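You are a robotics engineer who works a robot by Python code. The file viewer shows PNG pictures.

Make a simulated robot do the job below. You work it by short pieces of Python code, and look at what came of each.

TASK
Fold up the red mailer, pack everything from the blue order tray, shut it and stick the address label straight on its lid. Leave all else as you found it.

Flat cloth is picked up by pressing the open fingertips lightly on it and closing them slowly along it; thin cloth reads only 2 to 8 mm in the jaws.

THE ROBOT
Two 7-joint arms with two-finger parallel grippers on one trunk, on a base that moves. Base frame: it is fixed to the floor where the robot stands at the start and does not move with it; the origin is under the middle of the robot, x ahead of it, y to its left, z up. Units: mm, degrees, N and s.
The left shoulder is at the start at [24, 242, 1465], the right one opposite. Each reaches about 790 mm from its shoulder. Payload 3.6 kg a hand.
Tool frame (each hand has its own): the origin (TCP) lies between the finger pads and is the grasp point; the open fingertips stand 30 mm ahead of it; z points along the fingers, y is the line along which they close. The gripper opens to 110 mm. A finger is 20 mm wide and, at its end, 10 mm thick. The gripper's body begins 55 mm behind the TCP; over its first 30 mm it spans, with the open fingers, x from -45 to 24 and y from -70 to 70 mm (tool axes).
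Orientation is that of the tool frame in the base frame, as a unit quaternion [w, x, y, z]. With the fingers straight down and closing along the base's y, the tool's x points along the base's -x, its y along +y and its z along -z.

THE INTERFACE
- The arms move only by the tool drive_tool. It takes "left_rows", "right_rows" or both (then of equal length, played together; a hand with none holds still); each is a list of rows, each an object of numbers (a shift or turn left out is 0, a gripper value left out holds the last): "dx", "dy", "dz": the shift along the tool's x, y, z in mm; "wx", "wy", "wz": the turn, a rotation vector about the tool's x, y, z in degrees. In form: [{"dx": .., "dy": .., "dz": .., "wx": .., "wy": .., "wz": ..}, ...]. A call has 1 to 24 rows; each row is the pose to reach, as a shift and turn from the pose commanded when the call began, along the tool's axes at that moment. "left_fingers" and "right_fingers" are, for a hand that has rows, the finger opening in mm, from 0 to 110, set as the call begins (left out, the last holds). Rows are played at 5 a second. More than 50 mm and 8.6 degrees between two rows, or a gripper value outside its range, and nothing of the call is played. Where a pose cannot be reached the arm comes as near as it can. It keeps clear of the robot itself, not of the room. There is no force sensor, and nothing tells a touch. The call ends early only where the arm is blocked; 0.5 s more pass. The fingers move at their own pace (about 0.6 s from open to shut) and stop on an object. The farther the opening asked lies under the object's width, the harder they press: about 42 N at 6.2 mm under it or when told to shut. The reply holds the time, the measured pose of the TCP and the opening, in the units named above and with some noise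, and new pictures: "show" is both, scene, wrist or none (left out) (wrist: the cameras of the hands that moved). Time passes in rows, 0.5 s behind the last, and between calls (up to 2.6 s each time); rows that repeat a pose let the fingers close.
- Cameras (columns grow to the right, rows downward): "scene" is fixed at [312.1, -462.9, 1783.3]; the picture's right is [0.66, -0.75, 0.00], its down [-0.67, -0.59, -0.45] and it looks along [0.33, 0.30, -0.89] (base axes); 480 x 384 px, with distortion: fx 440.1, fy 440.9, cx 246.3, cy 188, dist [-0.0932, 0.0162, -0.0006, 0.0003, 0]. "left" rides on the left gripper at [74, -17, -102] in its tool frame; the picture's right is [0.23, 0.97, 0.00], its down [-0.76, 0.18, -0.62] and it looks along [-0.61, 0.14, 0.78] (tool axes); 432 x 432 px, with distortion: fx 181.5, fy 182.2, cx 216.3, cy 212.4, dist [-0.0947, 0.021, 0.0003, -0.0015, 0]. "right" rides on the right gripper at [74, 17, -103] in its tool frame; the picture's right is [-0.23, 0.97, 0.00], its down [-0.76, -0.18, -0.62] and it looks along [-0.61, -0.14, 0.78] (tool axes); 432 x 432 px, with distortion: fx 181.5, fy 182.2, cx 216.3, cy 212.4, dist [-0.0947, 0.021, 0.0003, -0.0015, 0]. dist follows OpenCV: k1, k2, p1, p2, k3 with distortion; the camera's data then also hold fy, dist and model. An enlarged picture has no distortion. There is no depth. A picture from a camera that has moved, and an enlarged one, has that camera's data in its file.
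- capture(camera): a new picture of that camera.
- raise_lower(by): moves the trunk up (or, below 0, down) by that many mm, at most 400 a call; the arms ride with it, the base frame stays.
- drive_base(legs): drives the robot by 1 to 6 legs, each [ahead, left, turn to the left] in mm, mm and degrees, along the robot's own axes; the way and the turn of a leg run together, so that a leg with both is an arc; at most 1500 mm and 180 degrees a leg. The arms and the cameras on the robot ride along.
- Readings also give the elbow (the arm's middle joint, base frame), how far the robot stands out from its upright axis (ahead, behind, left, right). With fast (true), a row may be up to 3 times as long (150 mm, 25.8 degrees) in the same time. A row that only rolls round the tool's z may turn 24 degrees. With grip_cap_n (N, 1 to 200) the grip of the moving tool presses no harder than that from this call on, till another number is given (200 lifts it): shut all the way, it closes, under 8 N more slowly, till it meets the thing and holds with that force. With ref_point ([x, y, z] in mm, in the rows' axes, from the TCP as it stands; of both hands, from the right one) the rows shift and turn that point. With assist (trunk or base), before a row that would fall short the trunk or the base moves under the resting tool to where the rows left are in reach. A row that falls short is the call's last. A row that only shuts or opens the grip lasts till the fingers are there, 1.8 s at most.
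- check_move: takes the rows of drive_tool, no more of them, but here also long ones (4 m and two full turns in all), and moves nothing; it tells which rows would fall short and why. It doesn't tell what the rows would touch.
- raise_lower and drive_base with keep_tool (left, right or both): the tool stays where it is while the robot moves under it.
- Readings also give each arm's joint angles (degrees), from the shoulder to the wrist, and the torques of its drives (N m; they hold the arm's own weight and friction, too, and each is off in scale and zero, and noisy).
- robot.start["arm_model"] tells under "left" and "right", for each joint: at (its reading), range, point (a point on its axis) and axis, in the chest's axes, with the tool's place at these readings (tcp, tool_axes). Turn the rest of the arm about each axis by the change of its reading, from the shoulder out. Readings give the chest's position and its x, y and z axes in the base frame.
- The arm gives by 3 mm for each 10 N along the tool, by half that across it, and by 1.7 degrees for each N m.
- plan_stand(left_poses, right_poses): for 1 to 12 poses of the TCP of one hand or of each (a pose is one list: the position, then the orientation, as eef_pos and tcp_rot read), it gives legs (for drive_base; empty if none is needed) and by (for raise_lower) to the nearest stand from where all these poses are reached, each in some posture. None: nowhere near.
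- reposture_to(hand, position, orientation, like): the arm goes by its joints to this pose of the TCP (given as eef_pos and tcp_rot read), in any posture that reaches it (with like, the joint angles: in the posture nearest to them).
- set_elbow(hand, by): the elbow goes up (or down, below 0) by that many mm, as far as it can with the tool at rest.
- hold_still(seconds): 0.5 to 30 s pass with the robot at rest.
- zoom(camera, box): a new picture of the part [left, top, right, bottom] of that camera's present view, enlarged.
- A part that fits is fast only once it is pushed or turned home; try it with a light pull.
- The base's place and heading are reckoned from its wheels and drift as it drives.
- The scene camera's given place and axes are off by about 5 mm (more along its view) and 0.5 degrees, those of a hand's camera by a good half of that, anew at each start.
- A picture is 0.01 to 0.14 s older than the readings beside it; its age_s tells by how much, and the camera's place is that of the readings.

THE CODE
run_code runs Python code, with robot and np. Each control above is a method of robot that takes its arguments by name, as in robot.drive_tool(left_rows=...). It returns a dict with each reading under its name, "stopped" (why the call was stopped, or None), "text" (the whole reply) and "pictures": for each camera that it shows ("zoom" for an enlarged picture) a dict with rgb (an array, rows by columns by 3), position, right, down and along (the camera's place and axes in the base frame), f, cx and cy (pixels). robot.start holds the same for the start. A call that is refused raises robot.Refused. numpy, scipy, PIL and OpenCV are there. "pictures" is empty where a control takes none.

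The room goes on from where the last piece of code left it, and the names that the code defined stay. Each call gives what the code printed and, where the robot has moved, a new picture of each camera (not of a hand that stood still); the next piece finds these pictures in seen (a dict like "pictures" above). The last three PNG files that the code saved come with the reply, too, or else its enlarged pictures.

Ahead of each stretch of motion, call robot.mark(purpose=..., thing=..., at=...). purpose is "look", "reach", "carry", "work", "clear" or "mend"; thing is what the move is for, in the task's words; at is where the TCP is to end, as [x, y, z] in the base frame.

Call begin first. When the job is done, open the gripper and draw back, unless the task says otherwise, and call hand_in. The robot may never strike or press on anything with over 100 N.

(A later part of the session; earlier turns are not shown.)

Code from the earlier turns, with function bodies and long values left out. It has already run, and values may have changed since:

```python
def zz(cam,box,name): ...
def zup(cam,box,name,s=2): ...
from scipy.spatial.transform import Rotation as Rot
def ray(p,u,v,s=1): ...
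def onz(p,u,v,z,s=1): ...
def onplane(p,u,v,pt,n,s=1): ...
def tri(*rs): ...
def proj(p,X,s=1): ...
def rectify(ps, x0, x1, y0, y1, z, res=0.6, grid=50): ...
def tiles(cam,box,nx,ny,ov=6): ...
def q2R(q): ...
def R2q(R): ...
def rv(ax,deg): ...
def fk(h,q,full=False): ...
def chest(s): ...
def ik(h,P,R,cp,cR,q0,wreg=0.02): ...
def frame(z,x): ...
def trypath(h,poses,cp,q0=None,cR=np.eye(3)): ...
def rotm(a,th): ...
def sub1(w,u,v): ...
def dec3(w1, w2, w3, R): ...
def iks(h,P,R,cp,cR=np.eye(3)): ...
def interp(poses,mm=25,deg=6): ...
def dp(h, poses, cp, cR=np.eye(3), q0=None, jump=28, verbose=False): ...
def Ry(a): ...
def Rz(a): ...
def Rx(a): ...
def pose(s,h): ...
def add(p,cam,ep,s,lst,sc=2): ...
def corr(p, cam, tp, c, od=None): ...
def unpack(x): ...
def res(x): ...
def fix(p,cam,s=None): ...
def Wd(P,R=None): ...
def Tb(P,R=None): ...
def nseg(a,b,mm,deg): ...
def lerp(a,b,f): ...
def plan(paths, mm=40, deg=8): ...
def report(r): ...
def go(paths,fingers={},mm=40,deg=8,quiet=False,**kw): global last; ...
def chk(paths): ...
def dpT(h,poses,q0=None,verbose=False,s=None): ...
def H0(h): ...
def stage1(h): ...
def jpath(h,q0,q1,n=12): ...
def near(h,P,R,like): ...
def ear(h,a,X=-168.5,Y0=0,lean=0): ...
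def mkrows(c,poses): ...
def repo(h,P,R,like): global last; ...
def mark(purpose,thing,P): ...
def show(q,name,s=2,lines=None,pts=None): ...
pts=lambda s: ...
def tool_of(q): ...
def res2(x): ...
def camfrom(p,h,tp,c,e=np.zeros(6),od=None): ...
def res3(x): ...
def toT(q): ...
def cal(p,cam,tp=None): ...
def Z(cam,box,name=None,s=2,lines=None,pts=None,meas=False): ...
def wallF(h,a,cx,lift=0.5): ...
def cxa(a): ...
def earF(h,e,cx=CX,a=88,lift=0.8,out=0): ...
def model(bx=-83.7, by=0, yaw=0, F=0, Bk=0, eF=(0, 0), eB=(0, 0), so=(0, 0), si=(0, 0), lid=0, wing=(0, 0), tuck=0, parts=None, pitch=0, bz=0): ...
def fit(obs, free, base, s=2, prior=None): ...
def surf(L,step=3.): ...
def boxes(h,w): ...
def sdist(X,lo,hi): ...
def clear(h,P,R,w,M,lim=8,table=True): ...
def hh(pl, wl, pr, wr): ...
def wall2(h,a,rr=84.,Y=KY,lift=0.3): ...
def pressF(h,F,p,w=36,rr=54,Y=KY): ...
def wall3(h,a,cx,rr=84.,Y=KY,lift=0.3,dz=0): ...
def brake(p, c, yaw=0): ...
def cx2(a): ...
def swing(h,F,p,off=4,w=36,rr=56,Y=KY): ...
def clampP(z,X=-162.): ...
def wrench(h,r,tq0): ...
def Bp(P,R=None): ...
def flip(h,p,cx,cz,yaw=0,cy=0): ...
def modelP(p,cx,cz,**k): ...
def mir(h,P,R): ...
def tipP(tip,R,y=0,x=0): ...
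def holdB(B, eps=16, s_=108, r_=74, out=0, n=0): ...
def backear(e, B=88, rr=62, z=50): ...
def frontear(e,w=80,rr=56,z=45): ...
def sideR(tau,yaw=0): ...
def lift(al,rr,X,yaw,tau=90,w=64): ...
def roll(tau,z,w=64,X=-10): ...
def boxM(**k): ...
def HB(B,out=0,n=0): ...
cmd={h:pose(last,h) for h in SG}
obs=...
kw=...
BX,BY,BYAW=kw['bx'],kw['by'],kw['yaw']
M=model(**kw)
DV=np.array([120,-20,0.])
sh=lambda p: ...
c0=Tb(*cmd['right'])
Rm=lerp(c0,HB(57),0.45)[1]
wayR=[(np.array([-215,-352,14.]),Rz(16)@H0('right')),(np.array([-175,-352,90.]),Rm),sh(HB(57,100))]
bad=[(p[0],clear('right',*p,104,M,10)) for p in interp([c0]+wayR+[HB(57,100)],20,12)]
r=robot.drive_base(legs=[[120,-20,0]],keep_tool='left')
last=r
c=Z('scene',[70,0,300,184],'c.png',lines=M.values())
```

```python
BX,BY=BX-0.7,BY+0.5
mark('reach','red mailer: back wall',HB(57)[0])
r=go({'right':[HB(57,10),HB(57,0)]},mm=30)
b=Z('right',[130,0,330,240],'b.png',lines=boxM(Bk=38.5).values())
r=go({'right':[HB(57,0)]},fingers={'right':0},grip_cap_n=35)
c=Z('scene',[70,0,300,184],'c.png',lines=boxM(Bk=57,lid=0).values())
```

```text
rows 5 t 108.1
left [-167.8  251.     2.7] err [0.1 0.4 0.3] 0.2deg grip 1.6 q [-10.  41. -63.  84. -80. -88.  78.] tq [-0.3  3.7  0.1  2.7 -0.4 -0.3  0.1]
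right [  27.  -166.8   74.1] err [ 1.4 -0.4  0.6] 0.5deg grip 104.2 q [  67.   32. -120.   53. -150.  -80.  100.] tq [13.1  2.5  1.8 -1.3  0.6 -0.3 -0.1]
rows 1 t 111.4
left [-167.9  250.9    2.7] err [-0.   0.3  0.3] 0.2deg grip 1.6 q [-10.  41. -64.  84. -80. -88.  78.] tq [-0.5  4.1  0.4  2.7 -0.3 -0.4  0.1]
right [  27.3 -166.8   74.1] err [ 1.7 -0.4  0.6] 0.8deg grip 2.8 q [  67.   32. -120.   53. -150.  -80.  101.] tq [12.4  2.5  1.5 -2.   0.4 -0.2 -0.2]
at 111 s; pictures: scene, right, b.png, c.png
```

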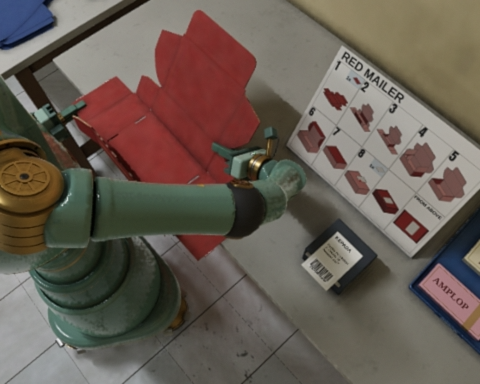

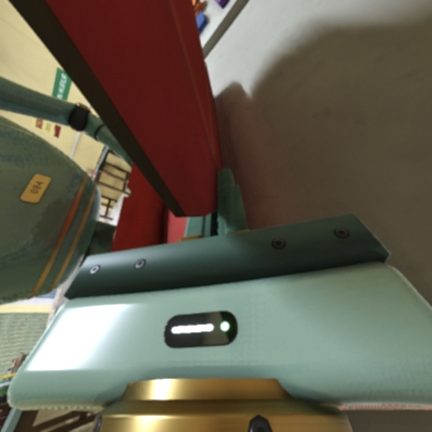

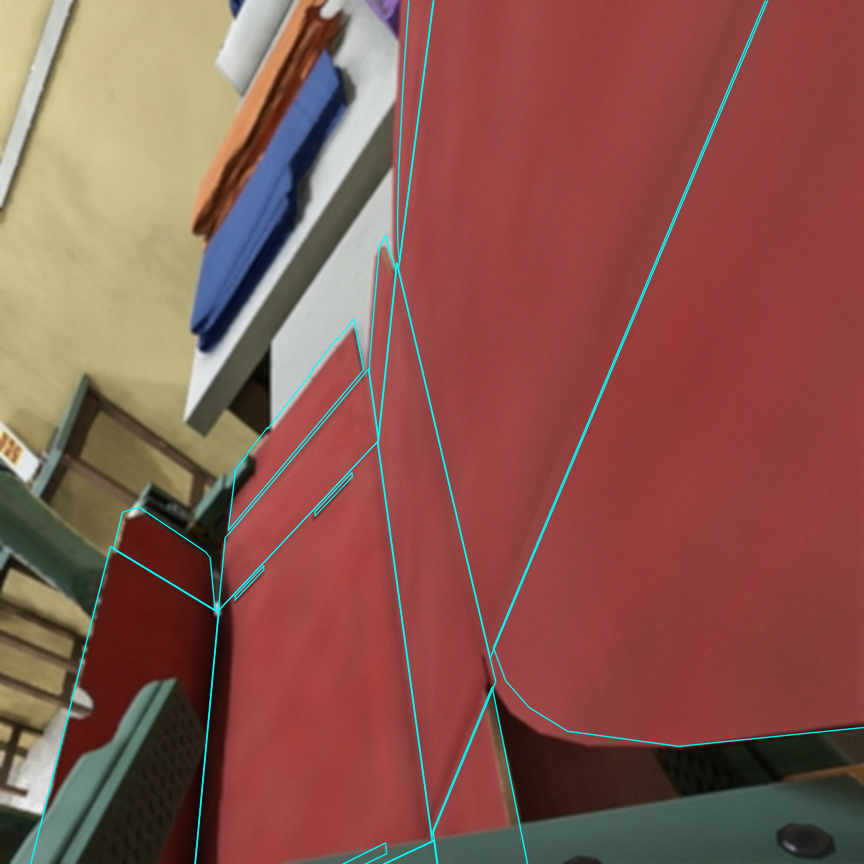

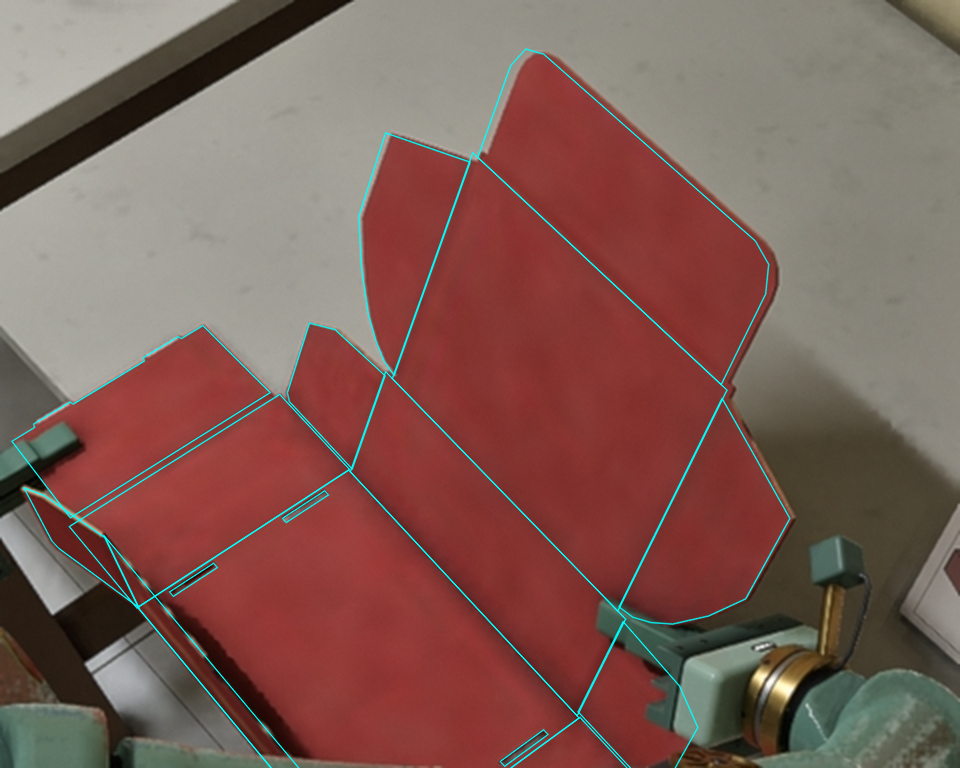

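```python
def mind(h,P,R,w,X,names=None):
    Xl=(X-P)@R; return min(sdist(Xl,lo,hi).min() for n,(lo,hi) in boxes(h,w).items() if names is None or n[:3] in names)-1.2
def touch(h,P,R,w,L,n,gap=0,names=('tip','fin')):
    # slide pose along n until fingers are 'gap' from panel L (n points away from the panel)
    X=surf(L,1.5); n=np.array(n,float); P=P+n*25
    for i in range(12):
        d=mind(h,P,R,w,X,names)-gap
        if abs(d)<0.05: break
        P=P-n*d
    return (P,R)
BW=88
def backearB(e,B=BW,rr=62,z=48,gap=0):
    P,R=backear(e,B,rr,z); L=model(bx=0,Bk=B,eB=(e,e))['eBL']; er=np.radians(e)
    return touch('left',P,R,0,L,[np.cos(er),np.sin(er),0],gap)
Es=[15,30,45,60,75,90,105,120,135,148,158,166]
sweep=[Bp(*backearB(0,gap=8))]+[Bp(*backearB(e,rr=np.interp(e,[0,60,166],[66,62,60]))) for e in Es]
for e,p in zip([0]+Es,sweep): print(e,p[0],[c_ for c_ in clear('left',*p,0,boxM(Bk=BW,lid=0,eB=(e,0)),12) if c_[1]!='eBL' or c_[0][:3] not in('tip','fin')],hh(p,0,HB(BW),3)[0])
c0=Tb(*cmd['left']); s0=sweep[0]
wayL=[(c0[0]+[-12,62,8],c0[1]),(np.array([-130,300,95.]),lerp(c0,s0,0.45)[1]),(s0[0]+[-25,55,25],lerp(c0,s0,0.92)[1]),(s0[0]+[6,36,10],s0[1]),s0]
M=boxM(Bk=BW,lid=0)
print([(p[0],clear('left',*p,50 if i<6 else 0,M,7)) for i,p in enumerate(interp([c0]+wayL,15,12)) if clear('left',*p,50 if i<6 else 0,M,7)])
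chk({'left':wayL+sweep,'right':[HB(b_) for b_ in (64,72,80,88)]+[HB(88)]*(len(wayL+sweep)-4)})
```

```text
0 [ 16.  182.7  69.2] [] 290.5
15 [-14.2 187.3  69.5] [] 294.4
30 [-30.2 183.5  69.8] [] 290.4
45 [-45.2 175.3  70. ] [] 282.5
60 [-57.7 163.3  70.3] [] 271.3
75 [-70.9 148.6  70.9] [] 259.8
90 [-79.7 131.2  71.4] [] 243.6
105 [-83.7 112.7  72. ] [] 226.4
120 [-82.9  94.   72.5] [] 209.2
135 [-77.3  76.4  73. ] [] 193.0
148 [-68.9  63.   73.4] [] 168.3
158 [-60.5  54.2  73.7] [] 150.1
166 [-52.9  48.4  74. ] [] 137.7
[]
every row is in reach
at 111 s; pictures: scene
```

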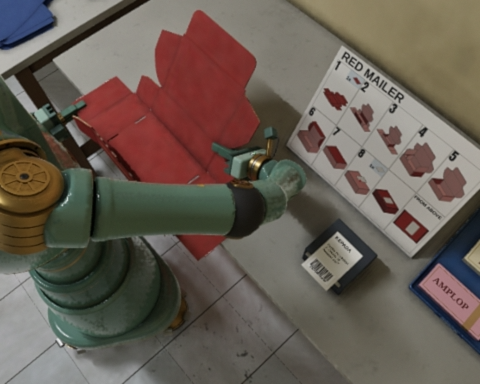

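```python
mark('clear','red mailer: side panel',c0[0])
r=go({'left':[c0]},fingers={'left':44},quiet=True); print(r['left_grip_width'])
mark('reach','red mailer: back ear',wayL[3][0])
r=go({'left':wayL[:2],'right':[HB(60),HB(73)]},mm=40,deg=8.4,quiet=True)
r=go({'left':wayL[2:4],'right':[HB(85),HB(88)]},fingers={'left':0},mm=40,deg=8.4)
c=Z('scene',[70,0,300,184],'c.png',lines=M.values())
a=Z('left',[60,20,380,290],'a.png',lines=M.values())
```

```text
44.5
rows 7 t 118.7
left [ 21.6 219.7  80.5] err [-0.4  1.   1.3] 0.2deg grip 0.3 q [ 44.  50. -64.  80. 130. -69. -68.] tq [15.8  4.6  4.8  2.4  0.3  0.2  0.1]
right [ -17.8 -165.5   89.9] err [ 0.6 -0.4  2.5] 0.5deg grip 2.8 q [  72.   46. -123.   83. -153.  -50.   52.] tq [ 9.1  2.5  1.2 -1.1 -0.2 -0.  -0.1]
at 119 s; pictures: scene, right, left, c.png, a.png
```

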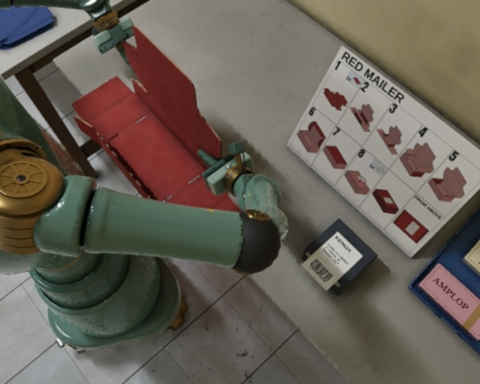

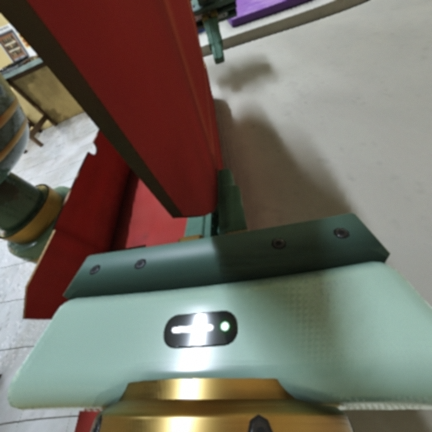

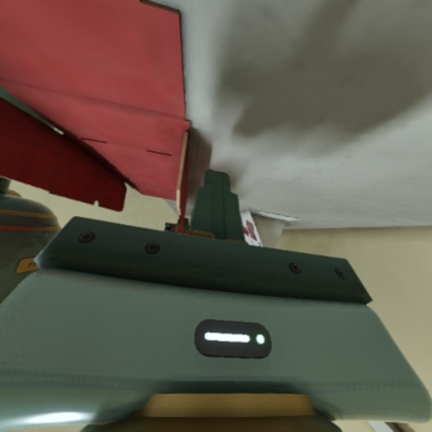

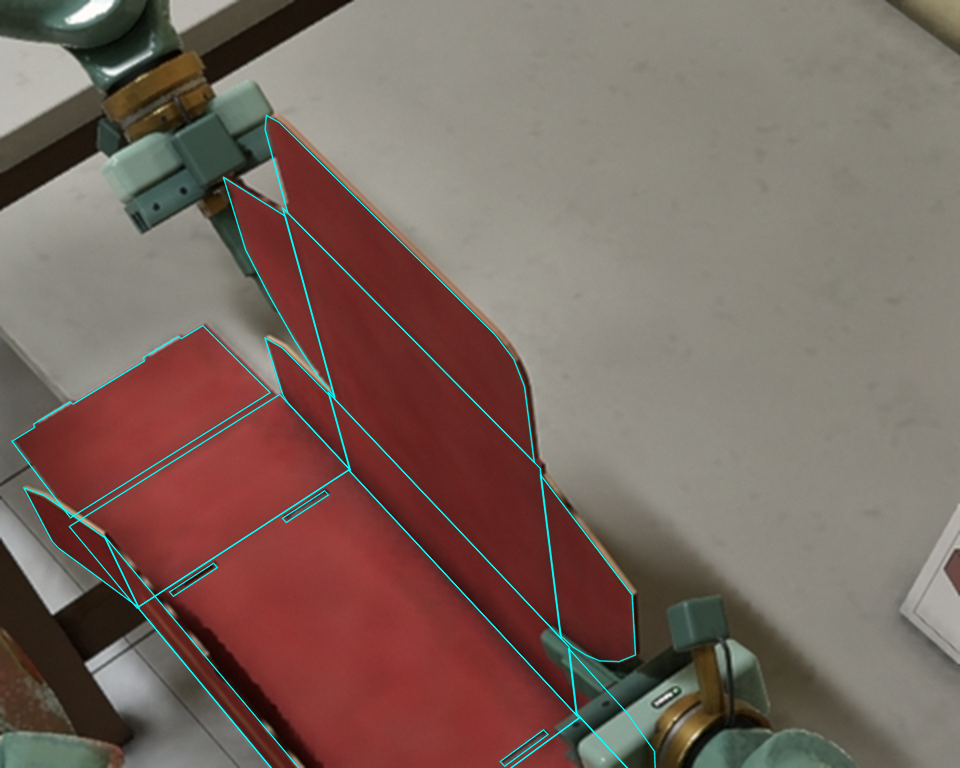

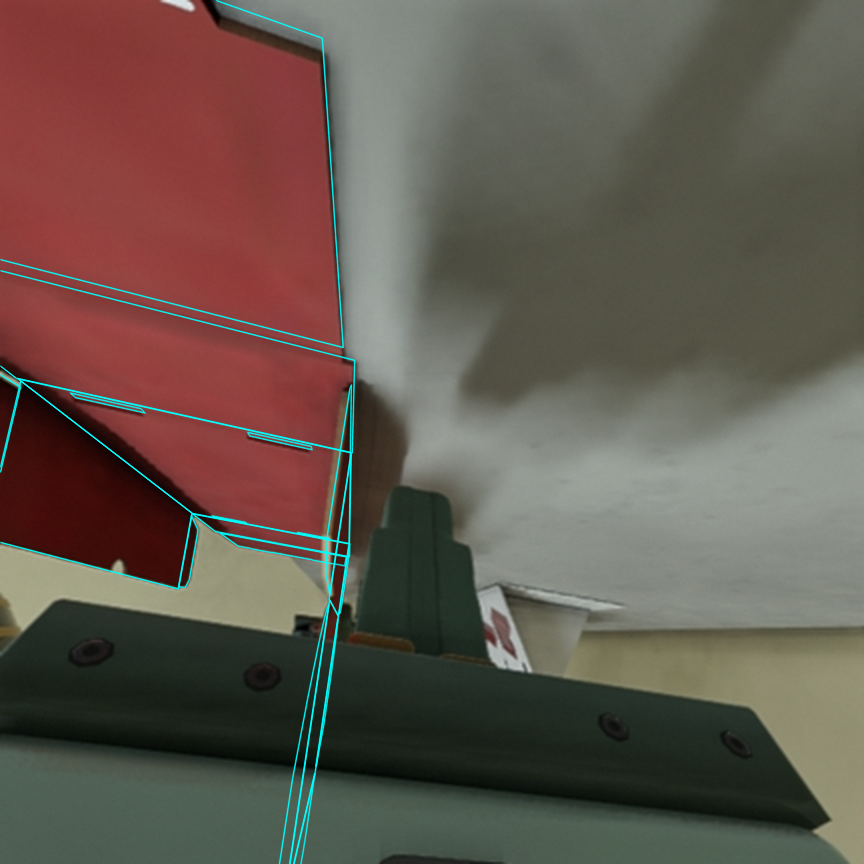

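```python
mark('work','red mailer: back ear',sweep[-1][0])
r=go({'left':sweep},mm=40,deg=8.4)
a=Z('left',[60,20,380,290],'a.png',lines=boxM(Bk=BW,lid=0,eB=(166,0)).values())
back=[sweep[10],sweep[8],(sweep[6][0]+[0,6,6],sweep[7][1]),(sweep[5][0]+[-8,4,14],sweep[7][1])]
mark('clear','red mailer: back ear',back[-1][0])
r=go({'left':back},mm=40,deg=8.4)
b=Z('left',[60,20,380,290],'b.png',lines=boxM(Bk=BW,lid=0,eB=(90,0)).values())
c=Z('scene',[70,60,220,180],'c.png',lines=boxM(Bk=BW,lid=0,eB=(90,0)).values())
```

```text
rows 19 t 123.1
left [-53.5  49.5  73.6] err [-0.6  1.1 -0.4] 0.4deg grip 0.3 q [  13.   18.  -51.  116.   29. -101.   74.] tq [ 9.7 -1.2  1.7  4.9 -0.4  0.1  0. ]
right [ -18.  -165.5   89.9] err [ 0.4 -0.4  2.5] 0.6deg grip 2.8 q [  71.   46. -123.   83. -153.  -50.   52.] tq [ 9.6  3.7  1.1 -1.1 -0.3  0.  -0.2]
rows 8 t 125.0
left [-78.6 154.3  84.8] err [ 0.2  1.7 -0.1] 0.2deg grip 0.3 q [ 25.  59. -63. 122.  53. -47.  16.] tq [10.2  3.9  3.8  3.6 -0.1  0.3  0.1]
right [ -18.1 -165.5   89.9] err [ 0.3 -0.4  2.5] 0.6deg grip 2.8 q [  71.   46. -123.   83. -153.  -50.   52.] tq [ 9.7  3.5  1.1 -0.9 -0.2  0.2 -0.2]
at 125 s; pictures: scene, left, a.png, b.png, c.png
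```

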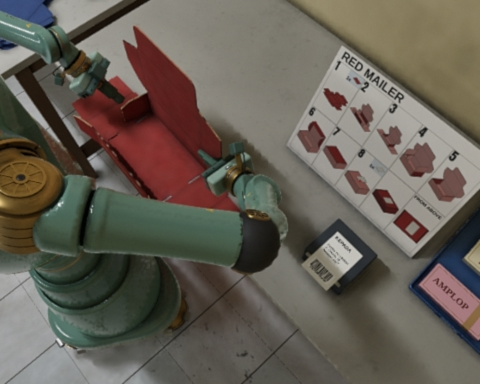

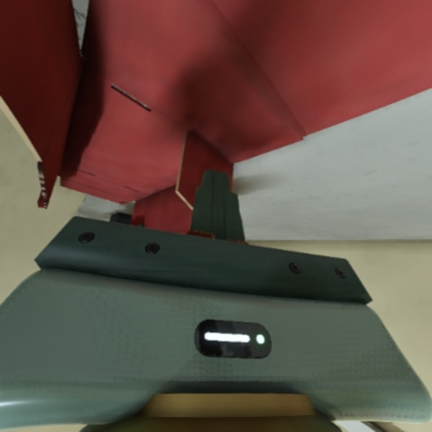

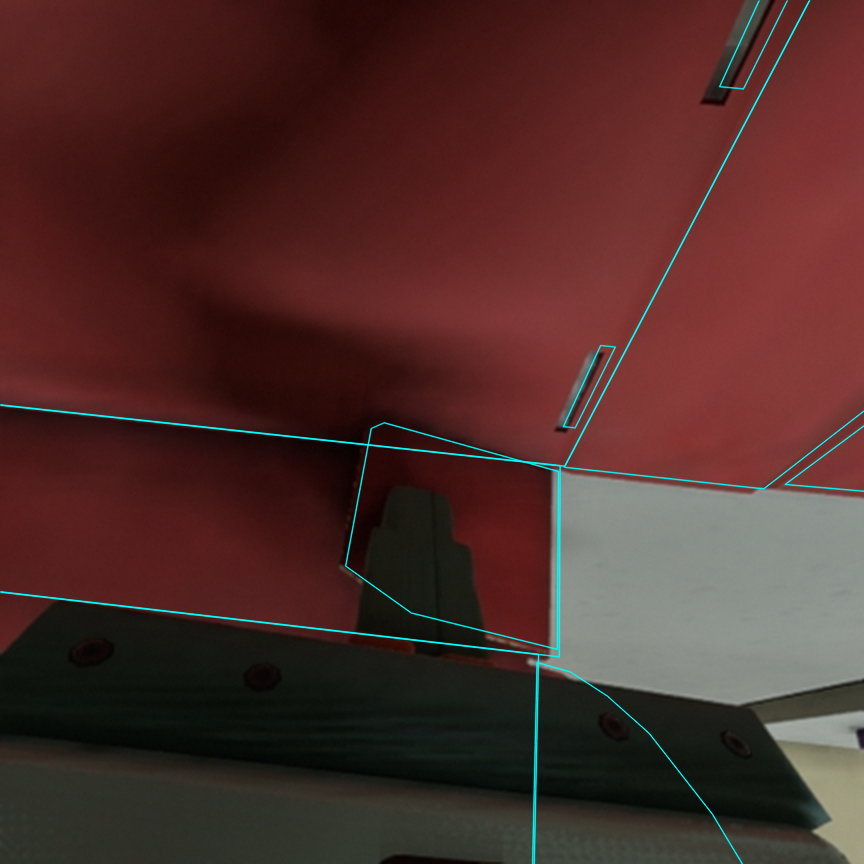

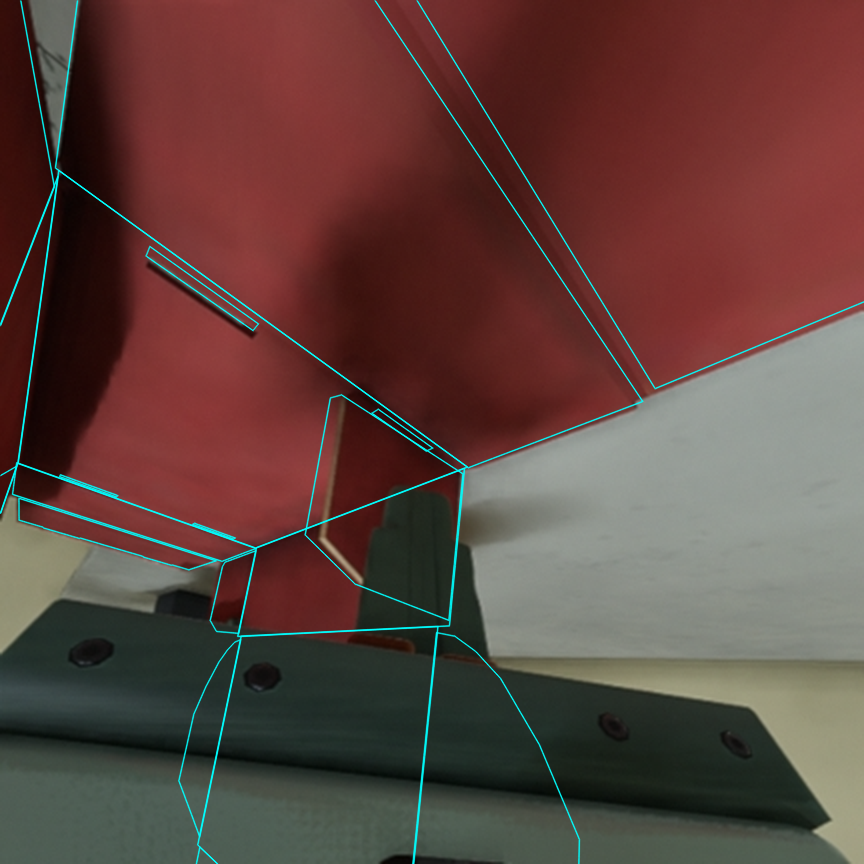

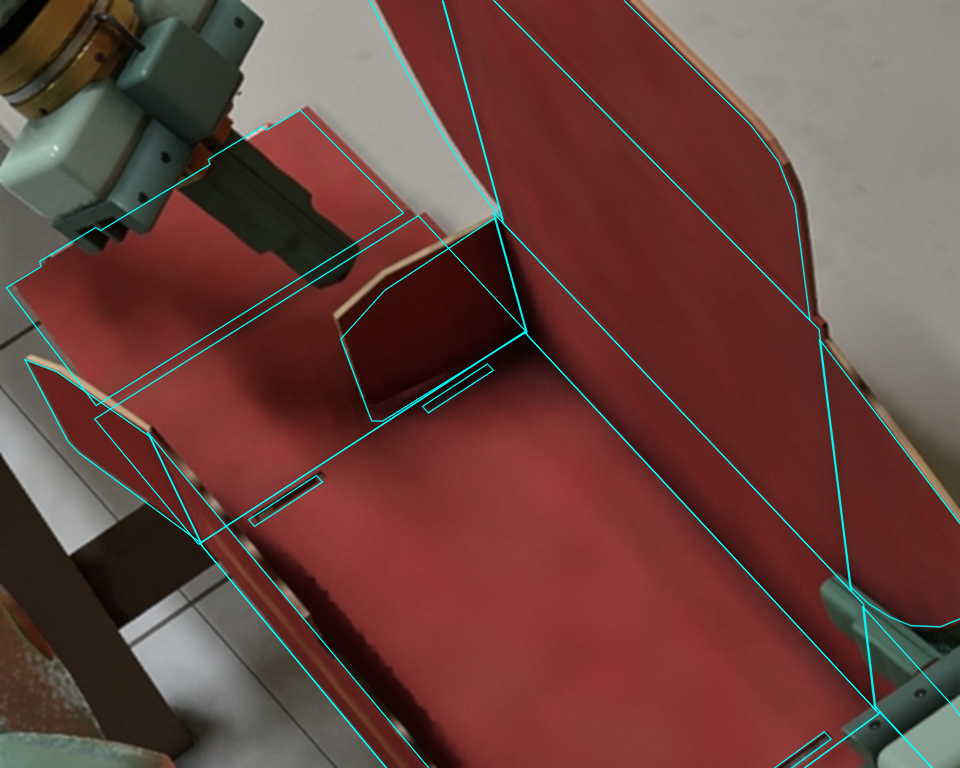

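```python
obs=[(b,'eBL',3,322,538),(b,'outL',2,636,407),(b,'slotLa',2,252,336),(b,'slotLa',3,258,330),(b,'slotLa',1,146,265),(a,'slotLa',2,701,103),(a,'slotLa',3,725,104),(a,'slotLb',2,555,431),(a,'slotLb',3,566,432),(a,'outL',2,752,494),(c,'eBL',3,335,317),(c,'inL',10,307,106),(c,'eFL',3,28,356),(c,'front',2,151,430),(c,'outL',2,426,213)]
obs=[o for o in obs if not(o[0] is b and o[1]=='slotLa')]+[(b,'slotLa',0,253,337),(b,'slotLa',1,146,265)]
obs=[o for o in obs if not(o[0] is a and o[1]=='slotLa')]+[(a,'slotLa',0,701,103),(a,'slotLa',3,725,104)]
obs=[o for o in obs if not(o[0] is a and o[1]=='slotLb')]+[(a,'slotLb',1,555,431),(a,'slotLb',2,566,432)]
kw=fit(obs,['bx','by','yaw','F','eF0','eB0'],dict(bx=BX,by=BY,yaw=BYAW,F=92,eF=(-12,-13),Bk=88,lid=0,eB=(84,0)))
HOLD=(BX,BY,BYAW)
BX,BY,BYAW=kw['bx'],kw['by'],kw['yaw']
WE=70
def frontearB(e,F=91,rr=58,z=45,gap=0,w=WE):
    er=np.radians(e); R=Rx(-15)@Ry(90)@H0('left'); n=np.array([-np.cos(er),np.sin(er),0])
    P,R=tipP(np.array([-84.3,124.3,z])+rr*np.array([np.sin(er),np.cos(er),0])+12*n,R,y=w/2+5)
    X=surf(model(bx=0,F=F,eF=(e,e))['eFL'],1.5); Bx=boxes('left',w); P=P+n*10
    for i in range(10):
        d=min(sdist((X-P)@R,*Bx[k]).min() for k in('tip+','fin+'))-1.2-gap; P=P-n*d
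    return (P,R)
Ef=[-12,15,40,65,90,112]
sw2=[Bp(*frontearB(-12,gap=8))]+[Bp(*frontearB(e,rr=np.interp(e,[0,112],[60,52]))) for e in Ef[1:]]
Rq=Rx(-15)@Ry(90)@H0('left'); GAP=16
sq=Bp(*tipP([-85.5+GAP/2,124.3-46,45],Rq))
for e,p in zip(Ef+[130],sw2+[sq]): print(e,p[0],clear('left',*p,WE,boxM(F=91,Bk=BW,lid=0,eB=(83,0),eF=(e,-13)),10))
c0=Tb(*cmd['left']); s0=sw2[0]
way=[(np.array([-135,185,128.]),lerp(c0,s0,0.6)[1]),(s0[0]+[8,14,48],s0[1]),(s0[0]+[-2,4,20],s0[1]),s0]
M=boxM(F=92,Bk=BW,lid=0,eB=(83,0))
print([(p[0],clear('left',*p,WE,M,7)) for i,p in enumerate(interp([c0]+way,15,12)) if clear('left',*p,WE,M,7)])
chk({'left':way+sw2[1:]+[sq]})
```

```text
{'bx': -100.2, 'by': -23.5, 'yaw': -2.1, 'F': 92.1, 'eF0': -12.2, 'eB0': 82.3} res [ 3. -5.  2.  1.  0. -2. -0.  5.  2.  3.  2.  3.  1.  2.  0.  3.  3. -0.  6. -1.  1. -1.  0. -0. -0. -1.  0. -1.]
-12 [-251.6  166.3   74. ] [('fin+', 'eFL', 8.0)]
15 [-212.9  172.6   74. ] [('tip+', 'eFL', 4.1), ('fin+', 'eFL', -0.0)]
40 [-188.9  162.2   74. ] [('tip+', 'eFL', 0.5), ('fin+', 'eFL', 0.1)]
65 [-173.   144.9   74. ] [('tip+', 'eFL', 0.8), ('fin+', 'eFL', 3.9)]
90 [-165.7  121.8   74. ] [('tip+', 'eFL', 0.8), ('fin+', 'eFL', 7.1)]
112 [-167.3  102.7   74. ] [('tip+', 'eFL', 1.3), ('fin+', 'eFL', 6.2)]
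130 [-174.5   65.4   74. ] [('tip+', 'eFL', -6.0), ('fin+', 'eFL', -5.2)]
[(array([-78.9, 152.6,  84.9]), [('tip-', 'eBL', 5.2)])]
left hand would fall short: row 2 (row 2: joint 4 at its end (1 is at the shoulder); short by 36.0 mm and 5.0 degrees; another posture of the arm reaches the last pose; with assist the robot looks for a place from which the rows are in reach)
at 125 s; pictures: scene
```

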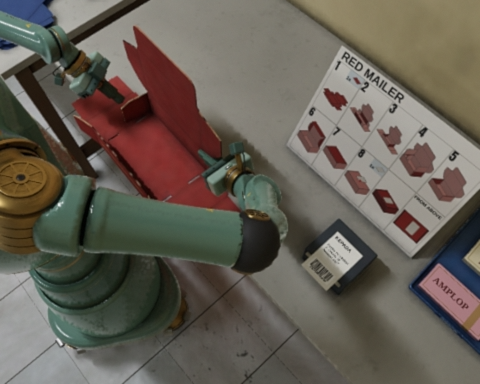

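```python
GAP=14.5; sq=Bp(*tipP([-85.5+GAP/2,124.3-46,45],Rq))
p1=[Bp(*frontearB(-12,gap=8,w=0)),Bp(*frontearB(8,rr=62,w=0))]
s0=p1[0]
way=[(np.array([-130,205,98.]),lerp(c0,s0,0.55)[1]),(np.array([-185,218,82.]),s0[1]),(s0[0]+[-3,42,2],s0[1]),s0]
p2=[(sw2[1][0]+[10,0,0],sw2[1][1])]+sw2[2:]+[sq]
print([p[0] for p in p1+p2])
print([(p[0],clear('left',*p,0,M,7)) for i,p in enumerate(interp([c0]+way,12,12)) if clear('left',*p,0,M,7)])
chk({'left':way+p1[1:]+p2})
```

```text
[array([-216.6,  165. ,   74. ]), array([-184.8,  174.7,   74. ]), array([-202.9,  172.6,   74. ]), array([-188.9,  162.2,   74. ]), array([-173. ,  144.9,   74. ]), array([-165.7,  121.8,   74. ]), array([-167.3,  102.7,   74. ]), array([-175.3,   65.4,   74. ])]
[]
every row is in reach
at 125 s; pictures: scene
```

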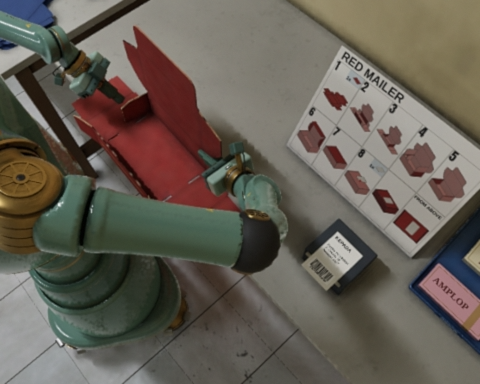

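```python
mark('reach','red mailer: front ear',s0[0])
r=go({'left':way+[(np.array([-190,174,74.]),s0[1])]},mm=35,deg=8.4,quiet=True)
mark('work','red mailer: front ear',sq[0])
r=go({'left':[Tb(*cmd['left'])]},fingers={'left':WE},quiet=True); print(r['left_grip_width'])
r=go({'left':sw2[3:]+[sq]},mm=25,deg=8.4)
a=Z('left',[60,20,380,290],'a.png',lines=boxM(F=88,Bk=BW,lid=0,eB=(83,0),eF=(138,-13)).values())
```

```text
69.9
rows 6 t 130.0
left [-174.2   67.    74.7] err [1.1 1.6 0.7] 0.1deg grip 70.0 q [ 35.  39. -79. 127.  68. -94.  17.] tq [10.2  1.3  3.   4.5 -0.   0.3 -0. ]
right [ -18.1 -165.7   89.9] err [ 0.3 -0.6  2.5] 0.5deg grip 2.8 q [  71.   46. -123.   83. -153.  -50.   52.] tq [ 9.7  3.3  0.9 -0.9 -0.2  0.2 -0.1]
at 130 s; pictures: scene, left, a.png
```

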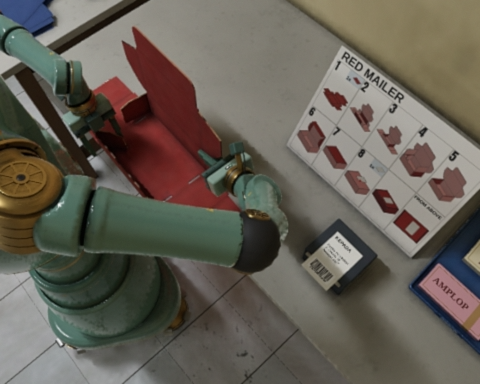

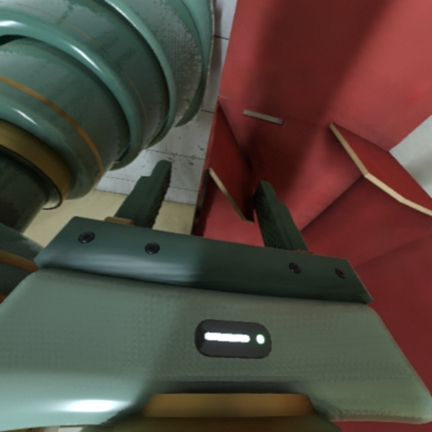

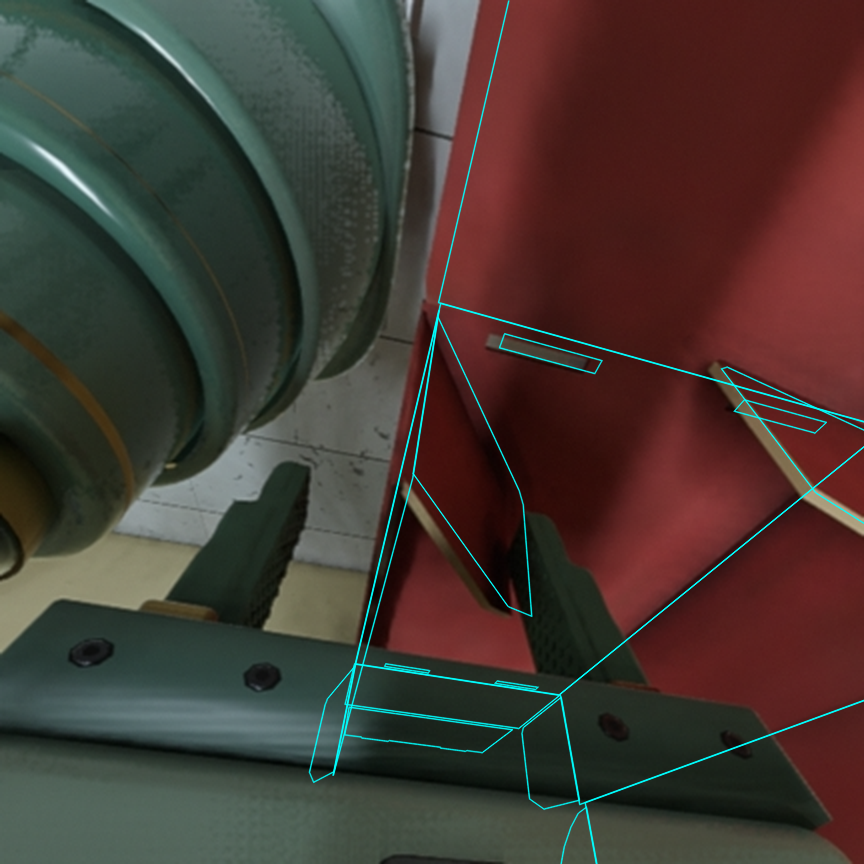

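```python
mark('work','red mailer: front ear',sq[0])
sq2=(sq[0]+[-2,0,0],sq[1])
r=go({'left':[sq2]},fingers={'left':14.5},grip_cap_n=15)
a=Z('left',[60,20,380,290],'a.png',lines=boxM(F=90,Bk=BW,lid=0,eB=(83,0),eF=(168,-13)).values())
r=go({'left':[sq2]},fingers={'left':56},quiet=True); print(r['left_grip_width'])
out=[(sw2[5][0]+[6,0,3],Rq),(sw2[4][0]+[4,10,6],Rq),(np.array([-172,175,88.]),Rq)]
mark('clear','red mailer: front ear',out[-1][0])
r=go({'left':out},mm=35,deg=8.4)
M=boxM(F=92,Bk=BW,lid=0,eB=(83,0),eF=(87,-13))
b=Z('left',[60,20,380,290],'b.png',lines=M.values())
c=Z('scene',[60,60,220,188],'c.png',lines=M.values())
```

```text
rows 1 t 131.4
left [-176.8   66.9   74.5] err [0.5 1.5 0.5] 0.1deg grip 55.3 q [ 35.  39. -79. 127.  68. -94.  18.] tq [ 9.4  1.1  2.7  4.5 -0.1  0.2  0.1]
right [ -18.1 -165.6   90. ] err [ 0.3 -0.5  2.6] 0.4deg grip 2.8 q [  72.   46. -123.   83. -153.  -50.   52.] tq [ 9.4  3.4  1.2 -1.2 -0.1  0.1 -0.1]
55.7
rows 5 t 134.5
left [-171.   176.    89.6] err [1.  1.  1.6] 0.2deg grip 55.6 q [ 33.  61. -74. 133.  70. -79.   3.] tq [ 7.8  3.7  2.8  3.6 -0.1  0.1  0.1]
right [ -18.1 -165.7   89.9] err [ 0.3 -0.6  2.5] 0.5deg grip 2.8 q [  71.   46. -123.   83. -153.  -50.   52.] tq [ 9.7  3.1  1.  -1.2 -0.3  0.3 -0.2]
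at 134 s; pictures: scene, left, a.png, b.png, c.png
```

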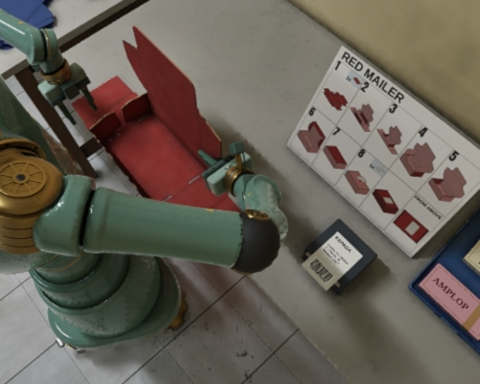

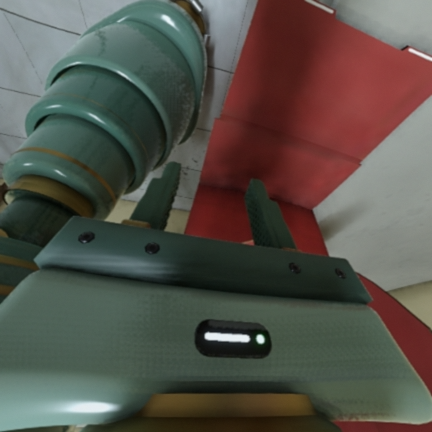

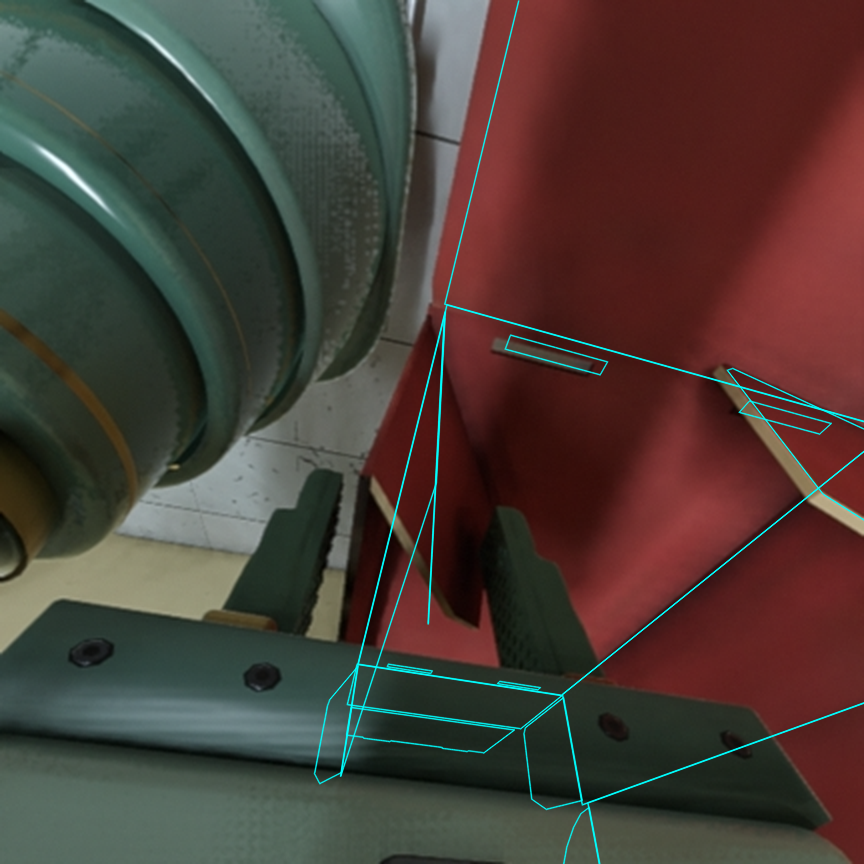

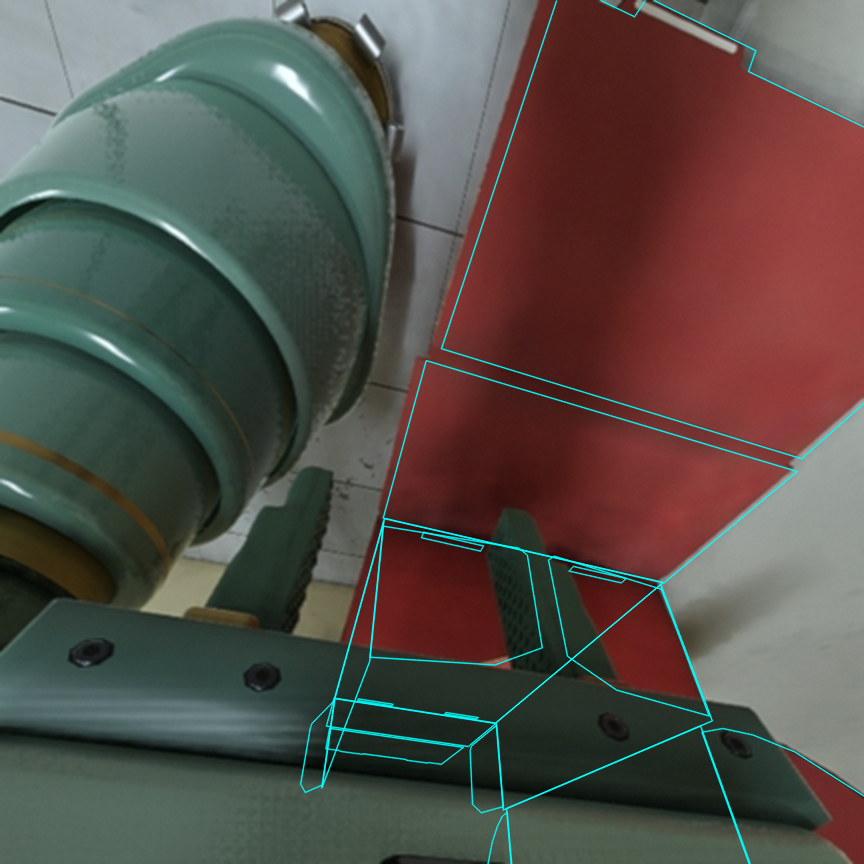

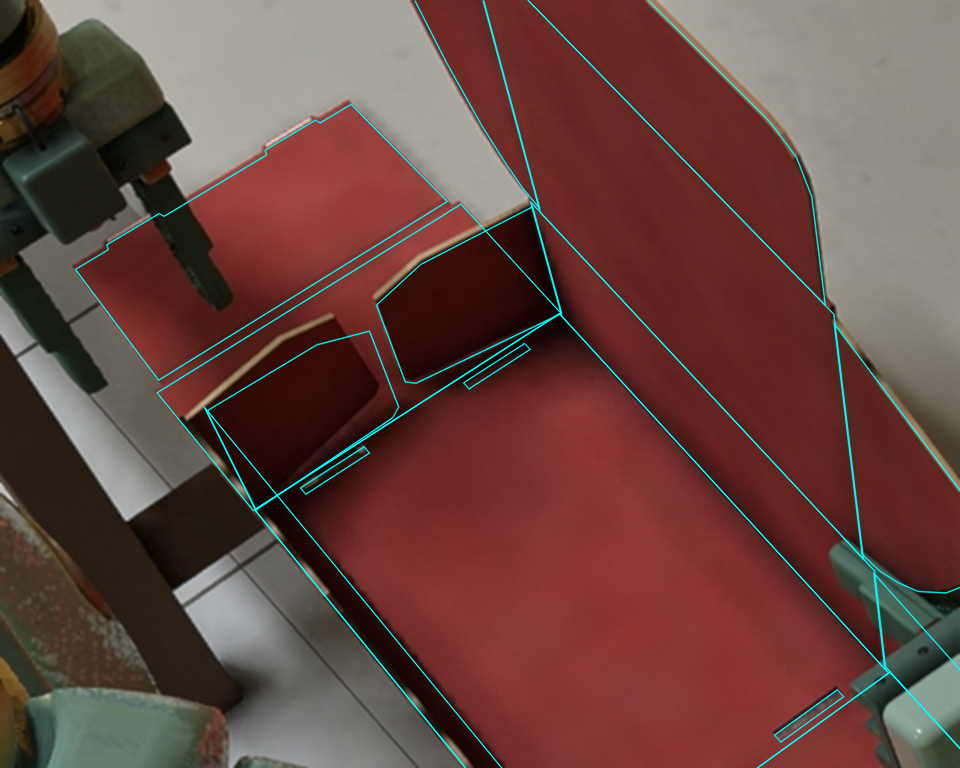

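```python
obs=[(c,'eFL',3,332,316),(c,'eFL',4,281,338),(c,'eFL',5,187,417),(c,'eFL',2,378,386),(c,'eBL',3,375,297),(c,'eBL',4,418,258),(c,'inL',10,349,100),(c,'inL',1,73,267),(c,'outL',2,458,202),(c,'slotRb',2,843,695),(c,'slotRb',3,779,741)]
kw=fit(obs,['bx','by','yaw','F','eF0','eB0'],dict(bx=BX,by=BY,yaw=BYAW,F=85,eF=(78,-13),Bk=88,lid=0,eB=(84,0)))
print(fit([(b,'outL',1,416,358),(b,'outL',2,794,470),(b,'outL',0,374,518)],['bx','by'],dict(bx=BX,by=BY,yaw=kw['yaw'])))
```

```text
{'bx': -100.1, 'by': -22.1, 'yaw': -2.1, 'F': 85.1, 'eF0': 80.8, 'eB0': 81.1} res [ 2. -1.  3. -1. -1.  4. -0. -3. -3.  1. -1.  1.  1.  2.  1. -0.  1. -0. -2. -1. -0. -2.]
{'bx': -103.6, 'by': -23.3} res [ 1. -1. -3. -1.  3. -2.]
{'bx': np.float64(-103.61426063070073), 'by': np.float64(-23.319494942527193), 'yaw': np.float64(-2.1063857781919335)}
at 134 s; pictures: none, as the robot has not moved
```

```python
BX,BY,BYAW=-101.8,-22.8,-2.1
WS=56
def sideM(so,si,h='left',**k):
    d=dict(bx=0,F=86,Bk=87,eF=(88,88),eB=(88,88),so=(so,so),si=(si,si)); d.update(k); return model(**d)
def liftB(al,rr,X,yaw,gap=0,w=WS):
    P,R=lift(al,rr,X,yaw,90,w); Ms=sideM(al,0); Xs=np.concatenate([surf(Ms['outL'],1.5),surf(Ms['inL'],1.5)])
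    n=np.array([0,np.sin(np.radians(al)),-np.cos(np.radians(al))]); P=P+n*28; Bx=boxes('left',w)
    for i in range(12):
        d=min(sdist((Xs-P)@R,*Bx[k]).min() for k in('tip-','fin-'))-1.2-gap; P=P-n*d
    return (P,R)
LP=[(0,74,-60,45,9),(8,78,-60,45,0),(20,84,-60,44,0),(35,94,-59,40,0),(50,104,-57,32,0),(65,112,-50,22,0),(78,118,-28,10,0),(89,120,0,0,0)]
lifts=[liftB(*p) for p in LP]
for lp,p in zip(LP,lifts):
    Mx=boxM(F=85,Bk=86,lid=0,eB=(85,0),eF=(85,-13),so=(lp[0],0))
    print(lp,p[0],[c_ for c_ in clear('left',*Bp(*p),WS,Mx,9)])
def rollB(tau,z,w=WS,X=0,dy=0): return tipP([X,128.4+dy,z],sideR(tau),y=w/2)
rolls=[rollB(t,z) for t,z in ((80,63),(60,62),(40,62),(20,61),(0,58),(0,36),(0,16))]
for p in rolls: print(p[0],[c_ for c_ in clear('left',*Bp(*p),WS,boxM(F=85,Bk=88,lid=0,eB=(89,0),eF=(89,-13),so=(90,0),si=(178,0)),9)],hh(Bp(*p),WS,HB(88),3)[0])
c0=Tb(*cmd['left']); s0=Bp(*lifts[0])
way=[(np.array([-215,235,80.]),lerp(c0,s0,0.42)[1]),(s0[0]+[-52,40,55],lerp(c0,s0,0.88)[1]),(s0[0]+[-44,36,2],s0[1]),s0]
M=boxM(F=85,Bk=BW,lid=0,eB=(81,0),eF=(81,-13))
print([(p[0],clear('left',*p,WS,M,8)) for i,p in enumerate(interp([c0]+way,12,8)) if clear('left',*p,WS,M,8)])
chk({'left':way+[Bp(*p) for p in lifts[1:]+rolls]})
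```

```text
(0, 74, -60, 45, 9) [-81.2 222.2 -53. ] []
(8, 78, -60, 45, 0) [-81.2 226.8 -30.3] [('tip-', 'outL', 2.3), ('fin-', 'outL', 6.4), ('tip-', 'inL', 4.9), ('fin-', 'inL', 0.0)]
(20, 84, -60, 44, 0) [-80.8 230.1 -10.3] [('tip-', 'outL', 0.1), ('tip-', 'inL', 3.2), ('fin-', 'inL', 2.6)]
(35, 94, -59, 40, 0) [-78.3 231.8  15.3] [('tip-', 'outL', 4.8), ('tip-', 'inL', 0.3), ('fin-', 'inL', 8.0)]
(50, 104, -57, 32, 0) [-72.9 225.7  42.5] [('tip-', 'inL', 2.1)]
(65, 112, -50, 22, 0) [-61.2 207.8  67.1] [('tip-', 'inL', 1.2)]
(78, 118, -28, 10, 0) [-33.2 184.8  82.8] [('tip-', 'inL', 0.6)]
(89, 120, 0, 0, 0) [  0.  160.4  88.2] [('tip+', 'eFL', -2.1), ('tip+', 'eBL', -2.1), ('tip+', 'outL', 1.2), ('tip-', 'inL', 0.0)]
[  0.  153.1  95.8] [('tip+', 'eFL', 1.6), ('tip+', 'eBL', 1.5), ('tip+', 'outL', 0.5), ('tip+', 'inL', 6.8)] 239.4
[  0.  140.4 101.2] [('tip+', 'eFL', 1.5), ('tip+', 'eBL', 1.6), ('tip+', 'outL', 0.4), ('tip+', 'inL', 7.0)] 217.7
[  0.  126.2 103. ] [('tip+', 'eFL', 1.5), ('tip+', 'eBL', 1.6), ('tip+', 'outL', 0.4), ('tip+', 'inL', 7.0)] 199.4
[  0.  112.3  98.8] [('tip+', 'eFL', 1.5), ('tip+', 'eBL', 1.5), ('tip+', 'outL', 0.2), ('tip+', 'inL', 7.1)] 187.9
[  0.  100.4  88. ] [('tip+', 'eFL', 1.5), ('tip+', 'eBL', 1.5), ('tip+', 'outL', 0.2), ('fin+', 'outL', 0.2), ('tip+', 'inL', 5.9), ('fin+', 'inL', 5.9)] 166.5
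[  0.  100.4  66. ] [('tip+', 'eFL', 1.5), ('fin+', 'eFL', 1.5), ('tip+', 'eBL', 1.5), ('fin+', 'eBL', 1.5), ('tip+', 'outL', 0.2), ('fin+', 'outL', 0.2), ('tip+', 'inL', 6.7), ('fin+', 'inL', 5.9)] 157.8
[  0.  100.4  46. ] [('tip+', 'eFL', 1.5), ('fin+', 'eFL', 1.5), ('tip+', 'eBL', 1.5), ('fin+', 'eBL', 1.5), ('tip+', 'outL', 0.2), ('fin+', 'outL', 0.2), ('car+', 'outL', 4.1), ('tip+', 'inL', 7.5), ('fin+', 'inL', 5.9), ('car+', 'inL', 7.5)] 152.0
[]
every row is in reach
at 134 s; pictures: scene
```

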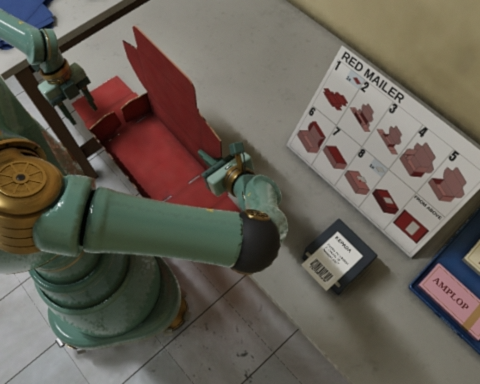

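```python
def HB(B,out=0,n=0):
    P,R=mir('right',*holdB(B,eps=20,s_=113,r_=76,out=out,n=n)); return (np.array([HOLD[0],HOLD[1],0])+Rz(HOLD[2])@P,Rz(HOLD[2])@R)
print(HB(88)[0],Tb(*cmd['right'])[0])
mark('reach','red mailer: left side wall',s0[0])
r=go({'left':way,'right':[HB(87.5),HB(86.5),HB(86),HB(86)]},mm=40,deg=8.4,quiet=True)
mark('work','red mailer: left side wall',Bp(*lifts[4])[0])
r=go({'left':[Bp(*p) for p in lifts[1:5]]},mm=16,deg=8.4)
M=boxM(F=84,Bk=86,lid=0,eB=(83,0),eF=(83,-13),so=(50,0))
c=Z('scene',[60,40,240,184],'c.png',lines=M.values())
a=Z('left',[60,20,380,290],'a.png',lines=M.values())
```

```text
[ -18.4 -165.1   87.4] [ -18.4 -165.1   87.4]
rows 8 t 140.7
left [-166.5  205.6   43. ] err [-0.1  0.2  0.5] 0.4deg grip 55.2 q [-24.  15.   9.  86. 146. -88.  -6.] tq [ 0.7  2.7  0.9  4.3  0.8 -0.2  0.1]
right [ -14.8 -164.9   90.1] err [0.6 0.3 2.8] 1.2deg grip 2.8 q [  71.   45. -123.   81. -152.  -53.   55.] tq [10.8  4.1  1.1 -1.5 -0.5  0.4 -0.3]
at 141 s; pictures: scene, right, left, c.png, a.png
```

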